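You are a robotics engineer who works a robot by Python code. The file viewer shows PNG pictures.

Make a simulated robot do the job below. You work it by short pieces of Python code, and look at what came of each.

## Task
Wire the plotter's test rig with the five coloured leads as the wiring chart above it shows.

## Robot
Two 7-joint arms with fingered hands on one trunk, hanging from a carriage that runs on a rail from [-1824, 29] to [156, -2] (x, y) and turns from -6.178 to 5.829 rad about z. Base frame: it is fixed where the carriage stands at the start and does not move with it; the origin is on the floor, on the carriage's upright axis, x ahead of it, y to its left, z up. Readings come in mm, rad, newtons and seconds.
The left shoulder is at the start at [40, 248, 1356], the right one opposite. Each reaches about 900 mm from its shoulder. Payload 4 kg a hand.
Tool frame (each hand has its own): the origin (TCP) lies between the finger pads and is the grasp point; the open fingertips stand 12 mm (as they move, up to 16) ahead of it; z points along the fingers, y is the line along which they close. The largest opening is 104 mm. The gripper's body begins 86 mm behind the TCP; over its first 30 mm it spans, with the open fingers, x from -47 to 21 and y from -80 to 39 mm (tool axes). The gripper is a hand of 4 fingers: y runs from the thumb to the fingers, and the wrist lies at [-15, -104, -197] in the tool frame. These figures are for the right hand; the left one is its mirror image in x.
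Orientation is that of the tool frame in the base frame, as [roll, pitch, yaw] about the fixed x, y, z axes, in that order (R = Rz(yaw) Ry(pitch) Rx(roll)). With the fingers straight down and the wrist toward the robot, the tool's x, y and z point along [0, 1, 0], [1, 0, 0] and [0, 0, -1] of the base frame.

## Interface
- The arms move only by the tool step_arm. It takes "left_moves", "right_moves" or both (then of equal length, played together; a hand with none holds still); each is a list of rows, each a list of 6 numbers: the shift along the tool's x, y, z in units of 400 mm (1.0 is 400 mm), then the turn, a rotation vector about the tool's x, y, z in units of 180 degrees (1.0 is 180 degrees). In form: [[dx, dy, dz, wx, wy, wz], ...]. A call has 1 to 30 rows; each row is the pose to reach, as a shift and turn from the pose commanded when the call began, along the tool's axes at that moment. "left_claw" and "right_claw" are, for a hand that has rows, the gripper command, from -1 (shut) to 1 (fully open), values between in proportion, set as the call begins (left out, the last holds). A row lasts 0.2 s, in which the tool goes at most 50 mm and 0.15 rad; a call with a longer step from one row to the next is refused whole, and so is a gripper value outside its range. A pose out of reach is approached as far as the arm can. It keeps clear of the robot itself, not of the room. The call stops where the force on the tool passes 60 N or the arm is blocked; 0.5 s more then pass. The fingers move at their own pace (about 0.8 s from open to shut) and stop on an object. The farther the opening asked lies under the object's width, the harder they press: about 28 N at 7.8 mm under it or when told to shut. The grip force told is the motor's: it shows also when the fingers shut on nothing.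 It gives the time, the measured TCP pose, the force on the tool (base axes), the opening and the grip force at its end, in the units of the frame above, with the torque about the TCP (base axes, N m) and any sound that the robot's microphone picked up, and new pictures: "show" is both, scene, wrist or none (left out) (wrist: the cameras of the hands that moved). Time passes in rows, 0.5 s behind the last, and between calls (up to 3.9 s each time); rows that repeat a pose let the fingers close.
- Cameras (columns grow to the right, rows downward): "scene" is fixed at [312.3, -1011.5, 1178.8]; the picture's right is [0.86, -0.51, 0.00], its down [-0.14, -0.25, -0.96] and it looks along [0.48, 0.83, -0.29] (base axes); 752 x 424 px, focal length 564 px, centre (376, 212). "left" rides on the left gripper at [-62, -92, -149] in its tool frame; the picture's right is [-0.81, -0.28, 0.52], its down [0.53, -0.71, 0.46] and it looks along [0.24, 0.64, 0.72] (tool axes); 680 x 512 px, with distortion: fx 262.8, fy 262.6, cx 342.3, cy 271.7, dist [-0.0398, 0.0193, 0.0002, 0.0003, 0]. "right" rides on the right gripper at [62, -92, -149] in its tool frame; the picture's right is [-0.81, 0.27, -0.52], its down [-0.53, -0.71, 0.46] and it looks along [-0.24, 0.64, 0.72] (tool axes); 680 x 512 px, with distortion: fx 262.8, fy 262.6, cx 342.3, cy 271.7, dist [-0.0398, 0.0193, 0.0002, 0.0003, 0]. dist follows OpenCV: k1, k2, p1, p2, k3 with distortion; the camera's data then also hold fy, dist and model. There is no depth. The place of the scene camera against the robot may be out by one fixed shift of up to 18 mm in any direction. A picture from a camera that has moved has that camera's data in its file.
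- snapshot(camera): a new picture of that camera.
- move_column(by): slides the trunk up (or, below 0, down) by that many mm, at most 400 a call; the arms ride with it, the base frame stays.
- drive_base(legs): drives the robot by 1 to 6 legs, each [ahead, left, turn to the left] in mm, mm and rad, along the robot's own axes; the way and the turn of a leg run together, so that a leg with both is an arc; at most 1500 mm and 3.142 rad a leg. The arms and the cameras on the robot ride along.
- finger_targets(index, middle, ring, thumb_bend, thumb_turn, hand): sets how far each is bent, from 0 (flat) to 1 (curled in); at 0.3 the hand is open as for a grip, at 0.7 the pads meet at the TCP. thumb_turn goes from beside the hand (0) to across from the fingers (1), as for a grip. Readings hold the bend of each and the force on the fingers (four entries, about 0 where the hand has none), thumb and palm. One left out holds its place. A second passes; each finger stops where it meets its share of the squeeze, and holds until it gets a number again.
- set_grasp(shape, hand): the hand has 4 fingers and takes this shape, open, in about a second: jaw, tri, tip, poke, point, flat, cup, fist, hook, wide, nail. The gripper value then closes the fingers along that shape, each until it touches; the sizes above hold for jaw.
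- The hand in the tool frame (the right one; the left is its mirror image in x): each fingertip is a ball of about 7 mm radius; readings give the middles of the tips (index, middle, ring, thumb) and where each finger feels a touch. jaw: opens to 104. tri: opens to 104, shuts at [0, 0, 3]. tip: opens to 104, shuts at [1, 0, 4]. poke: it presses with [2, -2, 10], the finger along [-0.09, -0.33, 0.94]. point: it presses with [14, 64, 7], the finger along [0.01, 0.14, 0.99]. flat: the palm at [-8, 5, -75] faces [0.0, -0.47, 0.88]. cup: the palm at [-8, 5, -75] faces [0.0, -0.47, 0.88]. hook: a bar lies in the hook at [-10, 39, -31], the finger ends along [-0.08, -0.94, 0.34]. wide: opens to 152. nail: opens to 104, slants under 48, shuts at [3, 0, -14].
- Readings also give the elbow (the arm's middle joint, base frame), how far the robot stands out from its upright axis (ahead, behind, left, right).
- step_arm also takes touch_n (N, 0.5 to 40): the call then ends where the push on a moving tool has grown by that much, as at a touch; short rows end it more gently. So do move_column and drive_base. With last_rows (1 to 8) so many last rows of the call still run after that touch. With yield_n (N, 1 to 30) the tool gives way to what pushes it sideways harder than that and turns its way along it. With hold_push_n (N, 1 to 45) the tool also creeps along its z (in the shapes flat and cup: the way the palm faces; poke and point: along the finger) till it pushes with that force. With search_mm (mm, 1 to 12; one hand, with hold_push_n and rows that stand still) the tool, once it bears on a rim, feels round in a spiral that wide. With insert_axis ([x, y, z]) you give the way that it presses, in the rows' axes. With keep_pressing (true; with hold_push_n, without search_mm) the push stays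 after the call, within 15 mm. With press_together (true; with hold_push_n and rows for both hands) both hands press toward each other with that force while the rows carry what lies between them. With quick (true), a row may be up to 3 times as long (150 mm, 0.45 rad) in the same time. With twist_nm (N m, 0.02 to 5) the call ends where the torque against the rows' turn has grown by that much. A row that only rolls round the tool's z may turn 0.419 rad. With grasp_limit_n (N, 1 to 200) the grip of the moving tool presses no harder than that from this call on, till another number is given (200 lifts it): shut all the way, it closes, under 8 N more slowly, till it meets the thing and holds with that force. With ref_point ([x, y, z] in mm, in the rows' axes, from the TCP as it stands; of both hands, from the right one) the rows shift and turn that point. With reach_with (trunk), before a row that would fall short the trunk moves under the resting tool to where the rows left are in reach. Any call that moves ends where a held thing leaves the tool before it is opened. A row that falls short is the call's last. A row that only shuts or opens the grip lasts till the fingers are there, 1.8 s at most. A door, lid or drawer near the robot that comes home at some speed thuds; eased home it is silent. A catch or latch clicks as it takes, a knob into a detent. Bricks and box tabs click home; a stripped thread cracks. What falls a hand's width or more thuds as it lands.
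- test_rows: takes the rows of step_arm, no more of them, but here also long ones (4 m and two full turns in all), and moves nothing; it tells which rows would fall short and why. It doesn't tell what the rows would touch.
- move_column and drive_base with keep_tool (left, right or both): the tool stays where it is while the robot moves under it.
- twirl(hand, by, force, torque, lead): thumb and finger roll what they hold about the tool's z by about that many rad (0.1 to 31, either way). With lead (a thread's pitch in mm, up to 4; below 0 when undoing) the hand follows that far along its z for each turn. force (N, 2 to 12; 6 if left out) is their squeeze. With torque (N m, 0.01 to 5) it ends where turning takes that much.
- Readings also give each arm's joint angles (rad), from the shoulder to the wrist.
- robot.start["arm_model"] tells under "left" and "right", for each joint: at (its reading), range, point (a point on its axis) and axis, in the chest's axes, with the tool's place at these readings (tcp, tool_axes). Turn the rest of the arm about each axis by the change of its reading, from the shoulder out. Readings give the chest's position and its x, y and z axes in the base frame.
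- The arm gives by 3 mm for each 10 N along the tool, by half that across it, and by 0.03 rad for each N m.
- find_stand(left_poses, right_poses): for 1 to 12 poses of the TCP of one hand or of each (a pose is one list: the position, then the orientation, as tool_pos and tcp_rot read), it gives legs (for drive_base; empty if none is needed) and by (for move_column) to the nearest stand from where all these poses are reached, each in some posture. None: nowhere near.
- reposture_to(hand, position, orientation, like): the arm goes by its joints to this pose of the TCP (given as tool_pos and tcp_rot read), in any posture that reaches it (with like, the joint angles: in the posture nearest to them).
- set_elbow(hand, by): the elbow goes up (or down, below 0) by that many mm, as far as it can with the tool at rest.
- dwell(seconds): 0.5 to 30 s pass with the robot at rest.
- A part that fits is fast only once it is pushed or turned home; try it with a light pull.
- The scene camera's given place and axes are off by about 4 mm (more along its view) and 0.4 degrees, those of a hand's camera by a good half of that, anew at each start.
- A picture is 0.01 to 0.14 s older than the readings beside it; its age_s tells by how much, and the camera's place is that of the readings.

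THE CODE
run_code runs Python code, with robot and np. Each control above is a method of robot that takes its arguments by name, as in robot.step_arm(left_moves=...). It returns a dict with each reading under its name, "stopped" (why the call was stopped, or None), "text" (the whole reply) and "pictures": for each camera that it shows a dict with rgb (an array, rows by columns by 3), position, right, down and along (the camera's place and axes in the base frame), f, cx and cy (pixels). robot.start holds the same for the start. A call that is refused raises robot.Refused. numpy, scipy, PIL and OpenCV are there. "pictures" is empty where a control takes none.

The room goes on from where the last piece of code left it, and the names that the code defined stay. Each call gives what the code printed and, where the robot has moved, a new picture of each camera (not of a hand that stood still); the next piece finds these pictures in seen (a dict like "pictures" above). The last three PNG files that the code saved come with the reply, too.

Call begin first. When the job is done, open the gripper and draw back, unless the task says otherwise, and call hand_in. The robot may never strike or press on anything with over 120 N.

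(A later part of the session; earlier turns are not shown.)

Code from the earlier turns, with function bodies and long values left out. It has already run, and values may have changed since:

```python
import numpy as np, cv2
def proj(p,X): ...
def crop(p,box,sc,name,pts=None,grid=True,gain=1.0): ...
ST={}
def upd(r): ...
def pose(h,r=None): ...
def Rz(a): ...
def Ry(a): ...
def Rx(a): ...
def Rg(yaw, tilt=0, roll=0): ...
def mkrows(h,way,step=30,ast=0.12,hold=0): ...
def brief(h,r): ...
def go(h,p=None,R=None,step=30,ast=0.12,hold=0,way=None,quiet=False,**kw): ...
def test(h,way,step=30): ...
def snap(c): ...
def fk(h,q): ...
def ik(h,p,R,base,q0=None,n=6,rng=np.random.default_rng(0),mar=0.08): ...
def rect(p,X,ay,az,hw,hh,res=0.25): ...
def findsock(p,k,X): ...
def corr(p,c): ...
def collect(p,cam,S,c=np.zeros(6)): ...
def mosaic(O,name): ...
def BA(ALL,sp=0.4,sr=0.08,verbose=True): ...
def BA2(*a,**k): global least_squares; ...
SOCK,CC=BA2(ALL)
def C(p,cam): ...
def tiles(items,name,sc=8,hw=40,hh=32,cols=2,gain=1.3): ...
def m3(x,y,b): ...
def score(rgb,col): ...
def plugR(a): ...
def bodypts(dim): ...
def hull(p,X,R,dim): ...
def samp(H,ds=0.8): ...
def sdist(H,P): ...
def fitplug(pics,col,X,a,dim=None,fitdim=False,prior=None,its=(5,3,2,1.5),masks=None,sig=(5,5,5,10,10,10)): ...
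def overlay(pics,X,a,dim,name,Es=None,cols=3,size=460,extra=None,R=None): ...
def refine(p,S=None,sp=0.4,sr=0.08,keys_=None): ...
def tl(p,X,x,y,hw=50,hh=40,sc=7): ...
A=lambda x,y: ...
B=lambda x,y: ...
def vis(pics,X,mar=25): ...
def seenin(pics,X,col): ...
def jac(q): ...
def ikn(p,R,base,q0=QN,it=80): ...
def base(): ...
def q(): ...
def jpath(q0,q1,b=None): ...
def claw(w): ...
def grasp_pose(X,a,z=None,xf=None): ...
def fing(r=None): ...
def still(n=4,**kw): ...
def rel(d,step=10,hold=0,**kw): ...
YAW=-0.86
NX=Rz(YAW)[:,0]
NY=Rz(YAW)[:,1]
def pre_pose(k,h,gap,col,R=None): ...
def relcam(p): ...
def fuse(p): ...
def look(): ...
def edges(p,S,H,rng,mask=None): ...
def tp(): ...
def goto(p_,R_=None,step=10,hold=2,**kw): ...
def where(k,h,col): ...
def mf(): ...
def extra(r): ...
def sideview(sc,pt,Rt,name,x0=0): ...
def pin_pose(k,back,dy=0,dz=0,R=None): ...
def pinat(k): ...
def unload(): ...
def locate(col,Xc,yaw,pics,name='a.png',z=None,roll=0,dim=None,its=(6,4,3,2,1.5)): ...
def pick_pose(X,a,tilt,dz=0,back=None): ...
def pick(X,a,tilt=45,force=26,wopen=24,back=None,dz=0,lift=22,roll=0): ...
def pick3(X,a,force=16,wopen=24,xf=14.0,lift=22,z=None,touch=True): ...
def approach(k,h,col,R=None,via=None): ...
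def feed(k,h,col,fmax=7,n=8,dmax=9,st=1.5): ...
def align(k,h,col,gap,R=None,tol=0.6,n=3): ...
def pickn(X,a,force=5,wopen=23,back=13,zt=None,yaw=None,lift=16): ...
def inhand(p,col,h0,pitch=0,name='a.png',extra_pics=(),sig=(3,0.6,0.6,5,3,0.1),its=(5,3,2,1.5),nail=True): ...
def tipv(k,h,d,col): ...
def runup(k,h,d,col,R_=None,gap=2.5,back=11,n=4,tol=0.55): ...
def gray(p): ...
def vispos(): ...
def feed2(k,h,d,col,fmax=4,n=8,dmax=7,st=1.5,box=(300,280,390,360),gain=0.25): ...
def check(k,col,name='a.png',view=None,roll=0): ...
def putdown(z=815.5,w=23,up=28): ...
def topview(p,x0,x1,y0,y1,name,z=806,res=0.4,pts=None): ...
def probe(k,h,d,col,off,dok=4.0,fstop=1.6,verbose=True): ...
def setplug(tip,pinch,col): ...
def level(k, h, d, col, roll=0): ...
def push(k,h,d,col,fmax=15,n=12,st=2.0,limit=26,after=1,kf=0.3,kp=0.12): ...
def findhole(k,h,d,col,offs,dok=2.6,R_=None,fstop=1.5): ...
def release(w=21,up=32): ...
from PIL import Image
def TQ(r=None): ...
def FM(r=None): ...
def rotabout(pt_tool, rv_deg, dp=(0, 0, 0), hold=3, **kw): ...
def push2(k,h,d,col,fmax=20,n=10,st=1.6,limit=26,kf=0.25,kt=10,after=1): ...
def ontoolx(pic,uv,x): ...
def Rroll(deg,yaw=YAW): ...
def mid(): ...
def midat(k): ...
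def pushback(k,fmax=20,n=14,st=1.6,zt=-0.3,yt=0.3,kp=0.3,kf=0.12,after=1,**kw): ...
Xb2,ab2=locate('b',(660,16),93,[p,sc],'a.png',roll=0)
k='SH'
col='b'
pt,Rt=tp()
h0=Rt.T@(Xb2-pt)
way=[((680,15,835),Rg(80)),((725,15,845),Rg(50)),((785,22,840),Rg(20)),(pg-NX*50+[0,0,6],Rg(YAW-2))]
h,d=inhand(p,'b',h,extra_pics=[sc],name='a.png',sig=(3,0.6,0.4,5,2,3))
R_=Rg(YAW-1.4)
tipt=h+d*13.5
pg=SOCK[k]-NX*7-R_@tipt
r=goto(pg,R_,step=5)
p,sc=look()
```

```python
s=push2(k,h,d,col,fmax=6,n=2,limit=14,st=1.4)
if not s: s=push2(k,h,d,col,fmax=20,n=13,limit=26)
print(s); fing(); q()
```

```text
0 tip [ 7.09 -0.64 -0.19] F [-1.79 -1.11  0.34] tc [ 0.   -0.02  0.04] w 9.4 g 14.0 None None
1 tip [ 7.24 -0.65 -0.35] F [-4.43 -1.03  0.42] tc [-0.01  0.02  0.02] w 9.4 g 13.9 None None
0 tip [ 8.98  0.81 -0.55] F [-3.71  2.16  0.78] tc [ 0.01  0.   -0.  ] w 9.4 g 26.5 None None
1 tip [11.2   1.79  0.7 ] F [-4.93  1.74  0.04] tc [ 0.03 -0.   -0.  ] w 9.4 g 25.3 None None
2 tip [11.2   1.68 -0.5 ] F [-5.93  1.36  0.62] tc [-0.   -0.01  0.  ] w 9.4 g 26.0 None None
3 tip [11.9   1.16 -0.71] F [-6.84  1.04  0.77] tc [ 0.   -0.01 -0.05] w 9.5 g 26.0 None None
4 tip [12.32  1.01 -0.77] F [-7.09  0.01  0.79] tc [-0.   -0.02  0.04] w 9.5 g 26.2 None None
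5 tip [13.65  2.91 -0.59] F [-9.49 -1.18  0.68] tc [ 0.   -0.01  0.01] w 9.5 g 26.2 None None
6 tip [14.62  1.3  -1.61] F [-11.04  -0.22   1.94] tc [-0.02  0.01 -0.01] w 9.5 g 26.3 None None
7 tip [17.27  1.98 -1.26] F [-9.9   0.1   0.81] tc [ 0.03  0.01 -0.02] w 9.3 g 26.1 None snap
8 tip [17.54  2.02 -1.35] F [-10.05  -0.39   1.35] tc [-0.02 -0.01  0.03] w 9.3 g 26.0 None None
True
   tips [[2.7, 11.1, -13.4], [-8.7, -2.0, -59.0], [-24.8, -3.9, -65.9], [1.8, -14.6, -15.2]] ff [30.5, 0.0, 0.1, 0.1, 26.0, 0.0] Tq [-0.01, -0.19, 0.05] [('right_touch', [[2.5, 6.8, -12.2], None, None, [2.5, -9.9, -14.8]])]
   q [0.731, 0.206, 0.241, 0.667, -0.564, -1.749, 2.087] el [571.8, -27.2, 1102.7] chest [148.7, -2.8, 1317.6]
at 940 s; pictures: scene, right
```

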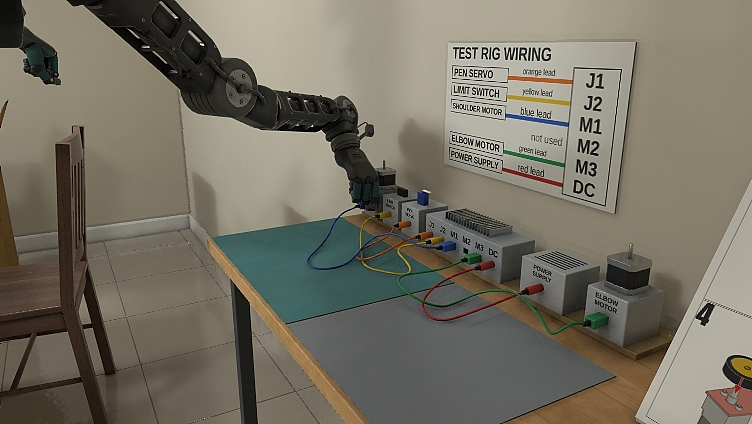

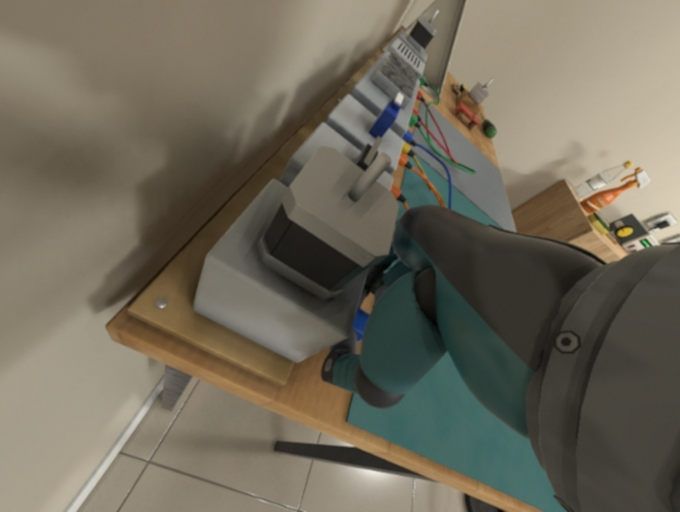

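```python
release(w=28,up=32); q()
check('SH','b',view=((800,-5,880),Rg(35,10))); q()
p,sc=look(); crop(sc,(330,160,680,360),3,'b.png',gain=1.2)
```

```text
right t 941.2 stop None p [882.6  31.1 821.4] rpy [-179.7    0.1   -1.7] F [-4.02, -0.8, -1.08] w 9.1 g 25.6 snd []
right t 942.4 stop None p [882.3  31.1 821.6] rpy [-179.8    0.1   -2.2] F [-2.63, 0.52, -2.34] w 9.1 g 25.9 snd []
right t 944.0 stop None p [884.4  30.2 823.4] rpy [-179.5   -0.1   -2.3] F [-0.98, 0.14, -0.55] w 28.5 g 0.0 snd []
right t 945.7 stop None p [873.2  31.2 856.8] rpy [-179.5   -0.1   -2.3] F [-0.7, -0.2, -0.1] w 28.6 g 0.1 snd []
   q [0.646, 0.183, 0.243, 0.913, -0.571, -1.892, 2.016] el [553.1, -34.4, 1085.9] chest [150.3, -2.1, 1319.2]
SH front vs socket [ 0.37  0.12 -0.38] [-2.71 -3.26  2.82] [0.24, 0.19]
   q [0.014, 0.222, 0.147, 1.813, -0.442, -1.721, 1.587] el [437.1, -171.9, 1002.4] chest [150.2, -2.1, 1319.4]
at 948 s; pictures: scene, right, a.png, b.png
```

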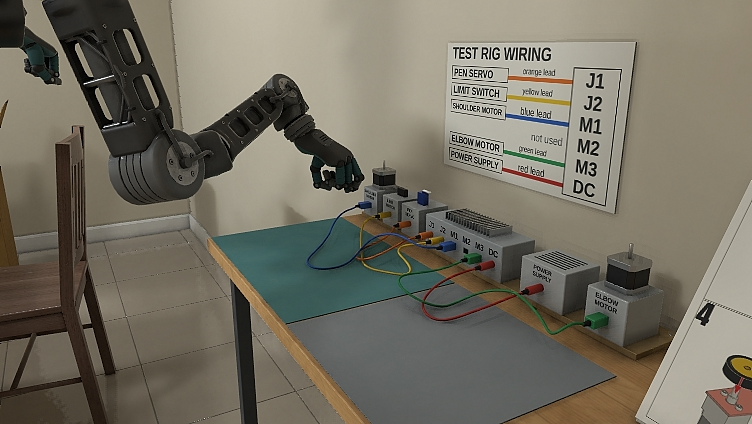

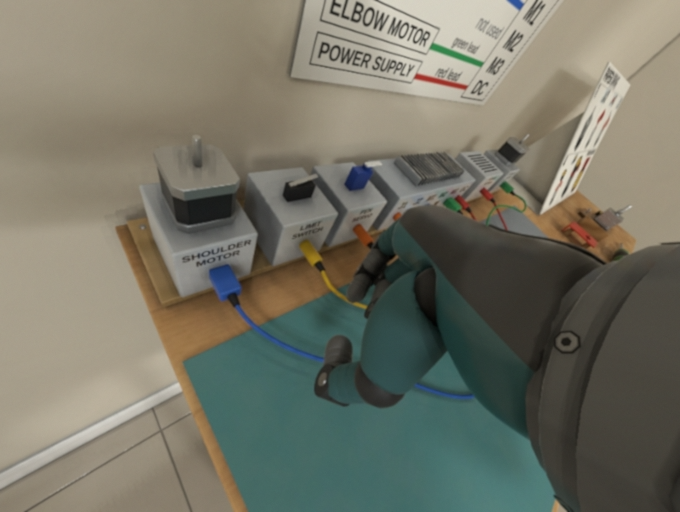

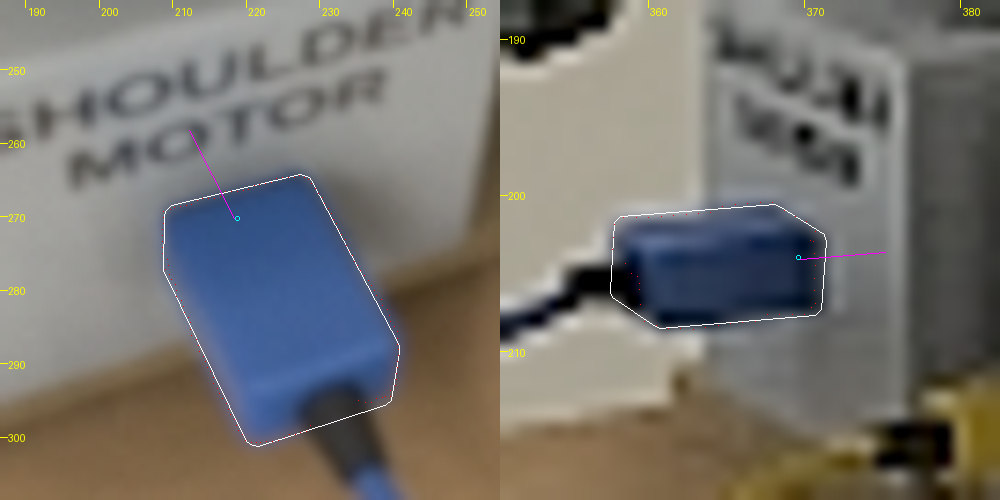

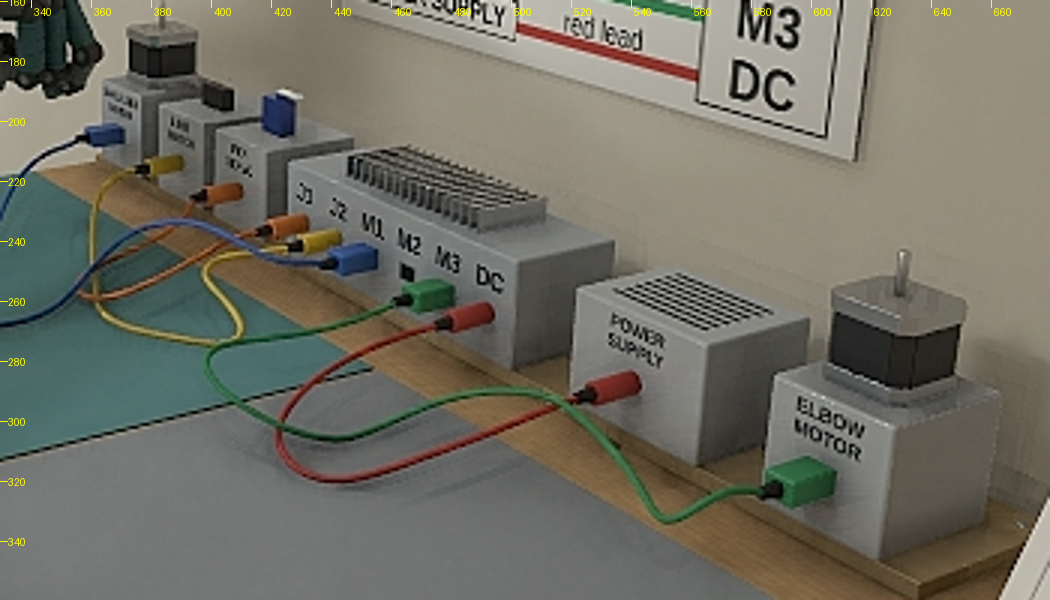

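```python
cols={'SH':'b','LS':'y','PS':'o','J1':'o','J2':'y','M1':'b','M3':'g','DC':'r','PW':'r','EL':'g'}
ims=[]
for ks,yv in [(('SH','LS'),-55),(('PS',),-165),(('J1','J2','M1'),-270),(('M3','DC'),-390),(('PW',),-510),(('EL',),-605)]:
    r=go('right',(805,yv,905),Rg(28,10),step=20,hold=2,quiet=True)
    if r['stopped']: print(r['stopped']); break
    p,sc=look(); p=refine(p)
    for kk in ks:
        try:
            X2,a2,_,Es,e=fitplug([p,sc],cols[kk],SOCK[kk]-NX*0.5,(YAW,0,0)); dd=X2-SOCK[kk]
            print(kk,'front vs socket',np.array([dd@NX,dd@NY,dd[2]]).round(1),a2.round(1),e)
        except Exception as ex: print(kk,ex)
        u,v_=proj(p,SOCK[kk]-NX*8)
        ims.append(crop(p,(int(u)-30,int(v_)-33,int(u)+30,int(v_)+33),5,None,gain=1.3))
w,hh=ims[0].size; W=Image.new('RGB',(w*5,hh*2))
for i,im in enumerate(ims): W.paste(im,(w*(i%5),hh*(i//5)))
W.save('a.png'); q()
```

```text
SH front vs socket [-0.2  0.7  0.4] [-1.6 -0.4 -0.6] [0.69, 0.15]
LS front vs socket [ 1.1 -0.1 -0.3] [-0.5 -0.9  0.1] [0.22, 0.23]
PS front vs socket [ 0.2 -0.1 -0.1] [-1.  -1.7 -0.1] [0.21, 0.14]
J1 front vs socket [ 0.4 -0.5 -2.1] [-1.7 -8.9  0.6] [0.2, 0.4]
J2 front vs socket [0.5 0.  0.4] [-0.7  1.9  0.4] [0.22, 0.31]
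M1 front vs socket [-0.1  0.2  0.1] [-0.9 -0.2  3.4] [0.32, 0.11]
M3 front vs socket [-0.6 -0.  -0.1] [-0.3 -2.5  1.4] [0.22, 0.16]
DC front vs socket [ 0.1  0.  -0.3] [-0.  -0.2  0.4] [0.27, 0.13]
PW front vs socket [ 0.7 -0.3  0.1] [-0.6 -0.1  0.7] [0.26, 0.16]
EL front vs socket [-0.9  0.2 -0. ] [-3.3  0.6  0.7] [0.51, 0.17]
   q [-0.639, 0.534, 1.288, 1.326, 0.422, -1.038, 0.845] el [391.3, -388.0, 1100.2] chest [150.2, -2.0, 1319.4]
at 958 s; pictures: scene, right, a.png
```

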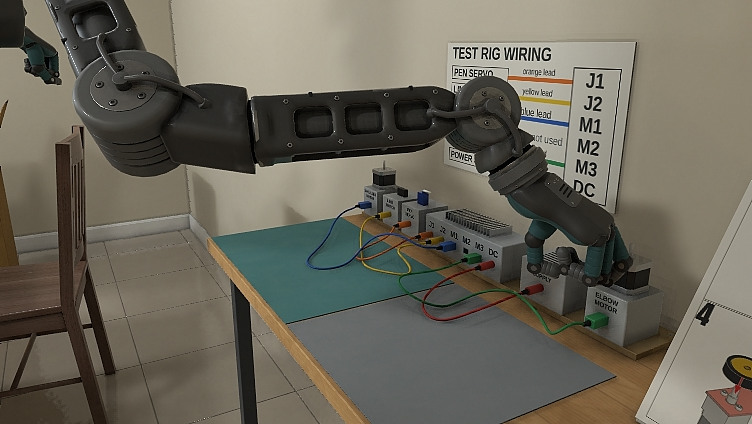

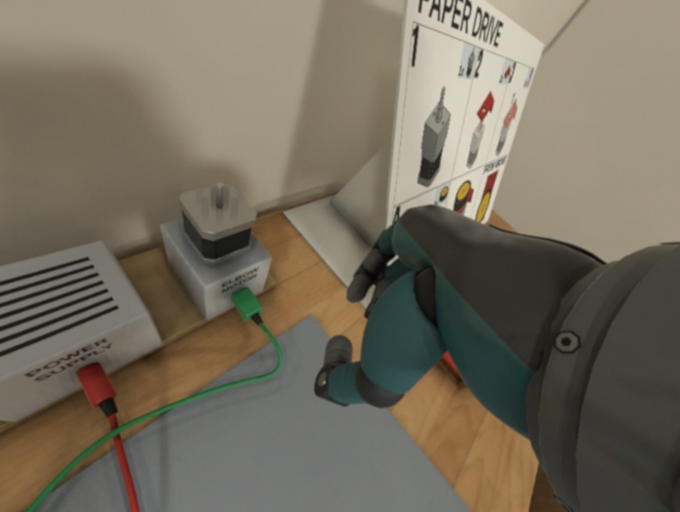

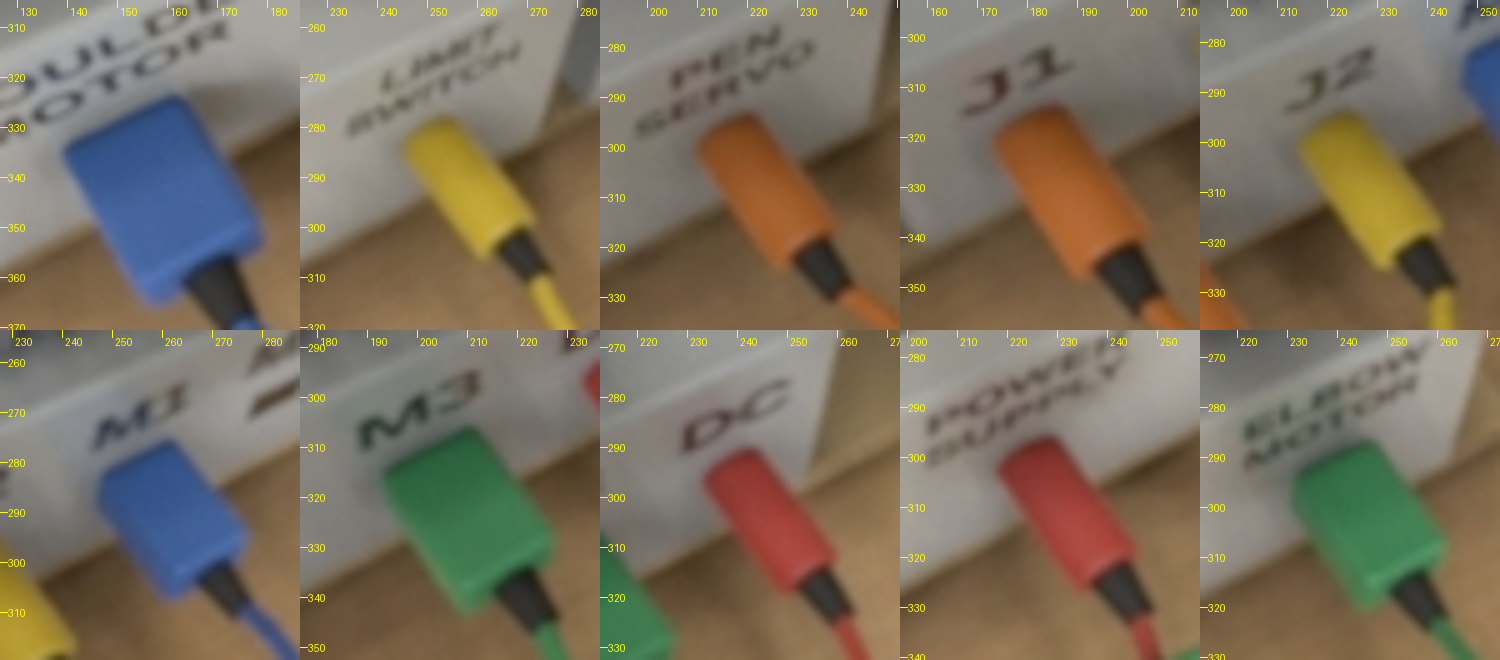

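```python
way=[((740,-560,950),Rg(28,5)),((560,-470,1010),Rg(28,0))]
print(test('right',way))
r=go('right',way=way,step=22,hold=1); q()
r=upd(robot.set_grasp(shape='jaw',hand='right'))
print(pose('left')[0])
r=upd(robot.set_grasp(shape='jaw',hand='left'))
r=upd(robot.dwell(seconds=3))
print({kk:ST[kk] for kk in ('right_grip_width','left_grip_width','right_force','left_force')}, r.get('heard'))
sc=snap('scene')
crop(sc,(290,30,690,380),3,'a.png',gain=1.15)
```

```text
every row is in reach
right fingertips at the last pose, as now bent (base frame): [[573.0, -486.0, 1024.0], [552.0, -469.0, 1056.0], [536.0, -474.0, 1065.0], [553.0, -448.0, 1024.0]]
right t 961.3 stop None p [ 564.2 -467.6 1010.3] rpy [179.7  -0.2  27.8] F [0.0, -0.1, 0.0] w 28.6 g 0.1 snd []
   q [-1.114, -0.119, 1.333, 2.417, 0.49, -1.4, 1.068] el [150.0, -348.9, 1167.2] chest [151.5, -2.4, 1316.7]
[ 317.4  461.2 1075.2]
{'right_grip_width': 104.1, 'left_grip_width': 103.0, 'right_force': [0.2, -0.8, -0.9], 'left_force': [0.4, 0.0, 0.4]} None
at 966 s; pictures: scene, right, left, a.png
```

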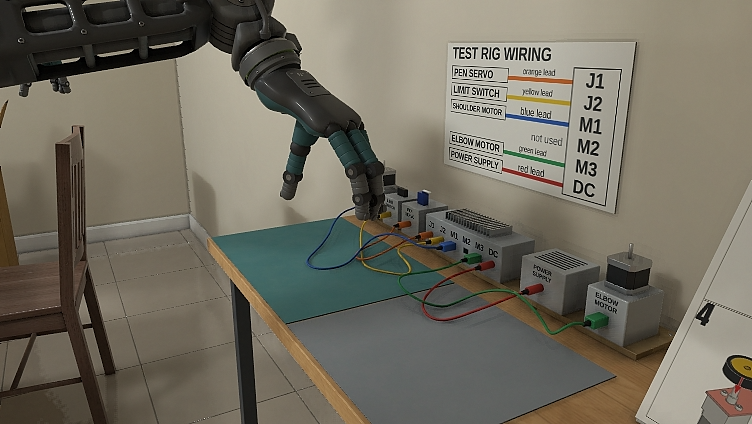

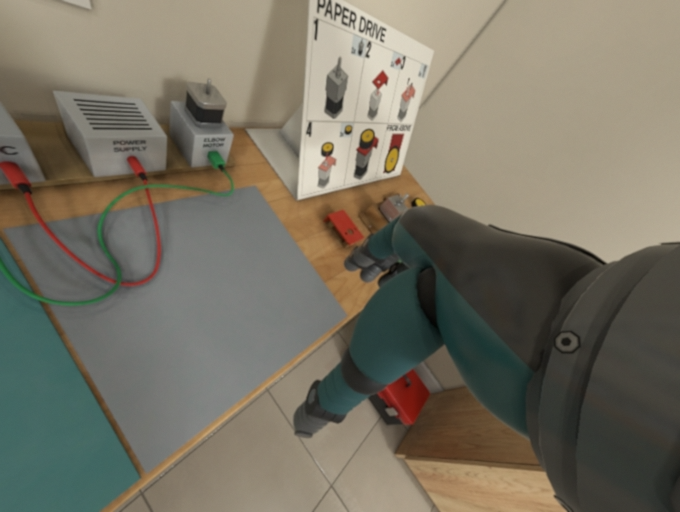

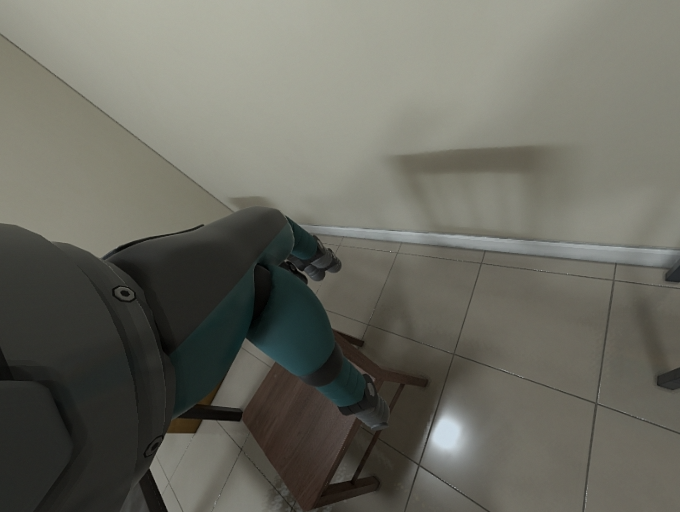

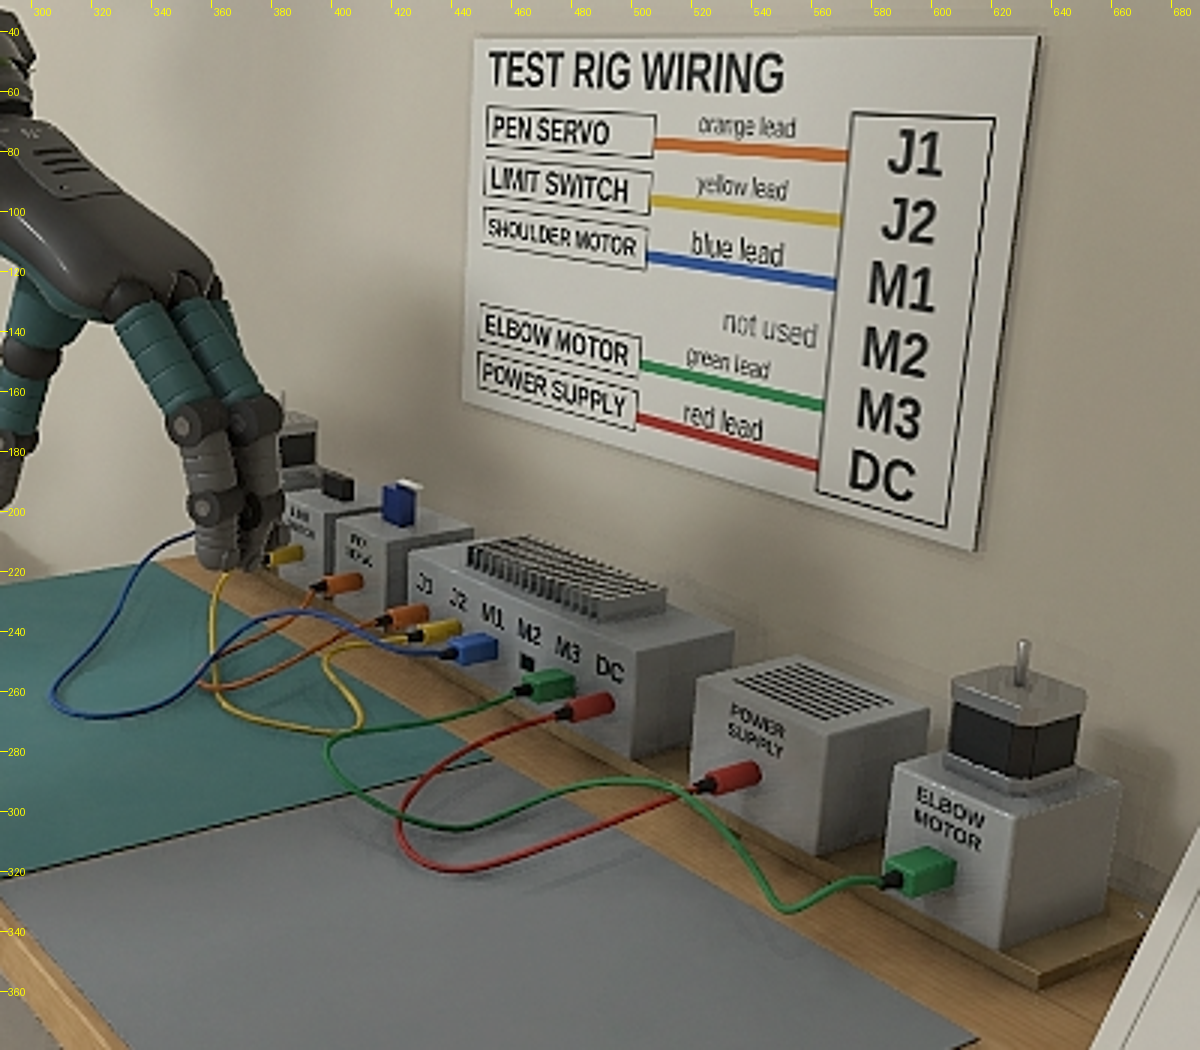

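Request:
hand_in()

```text
Handed in.
```

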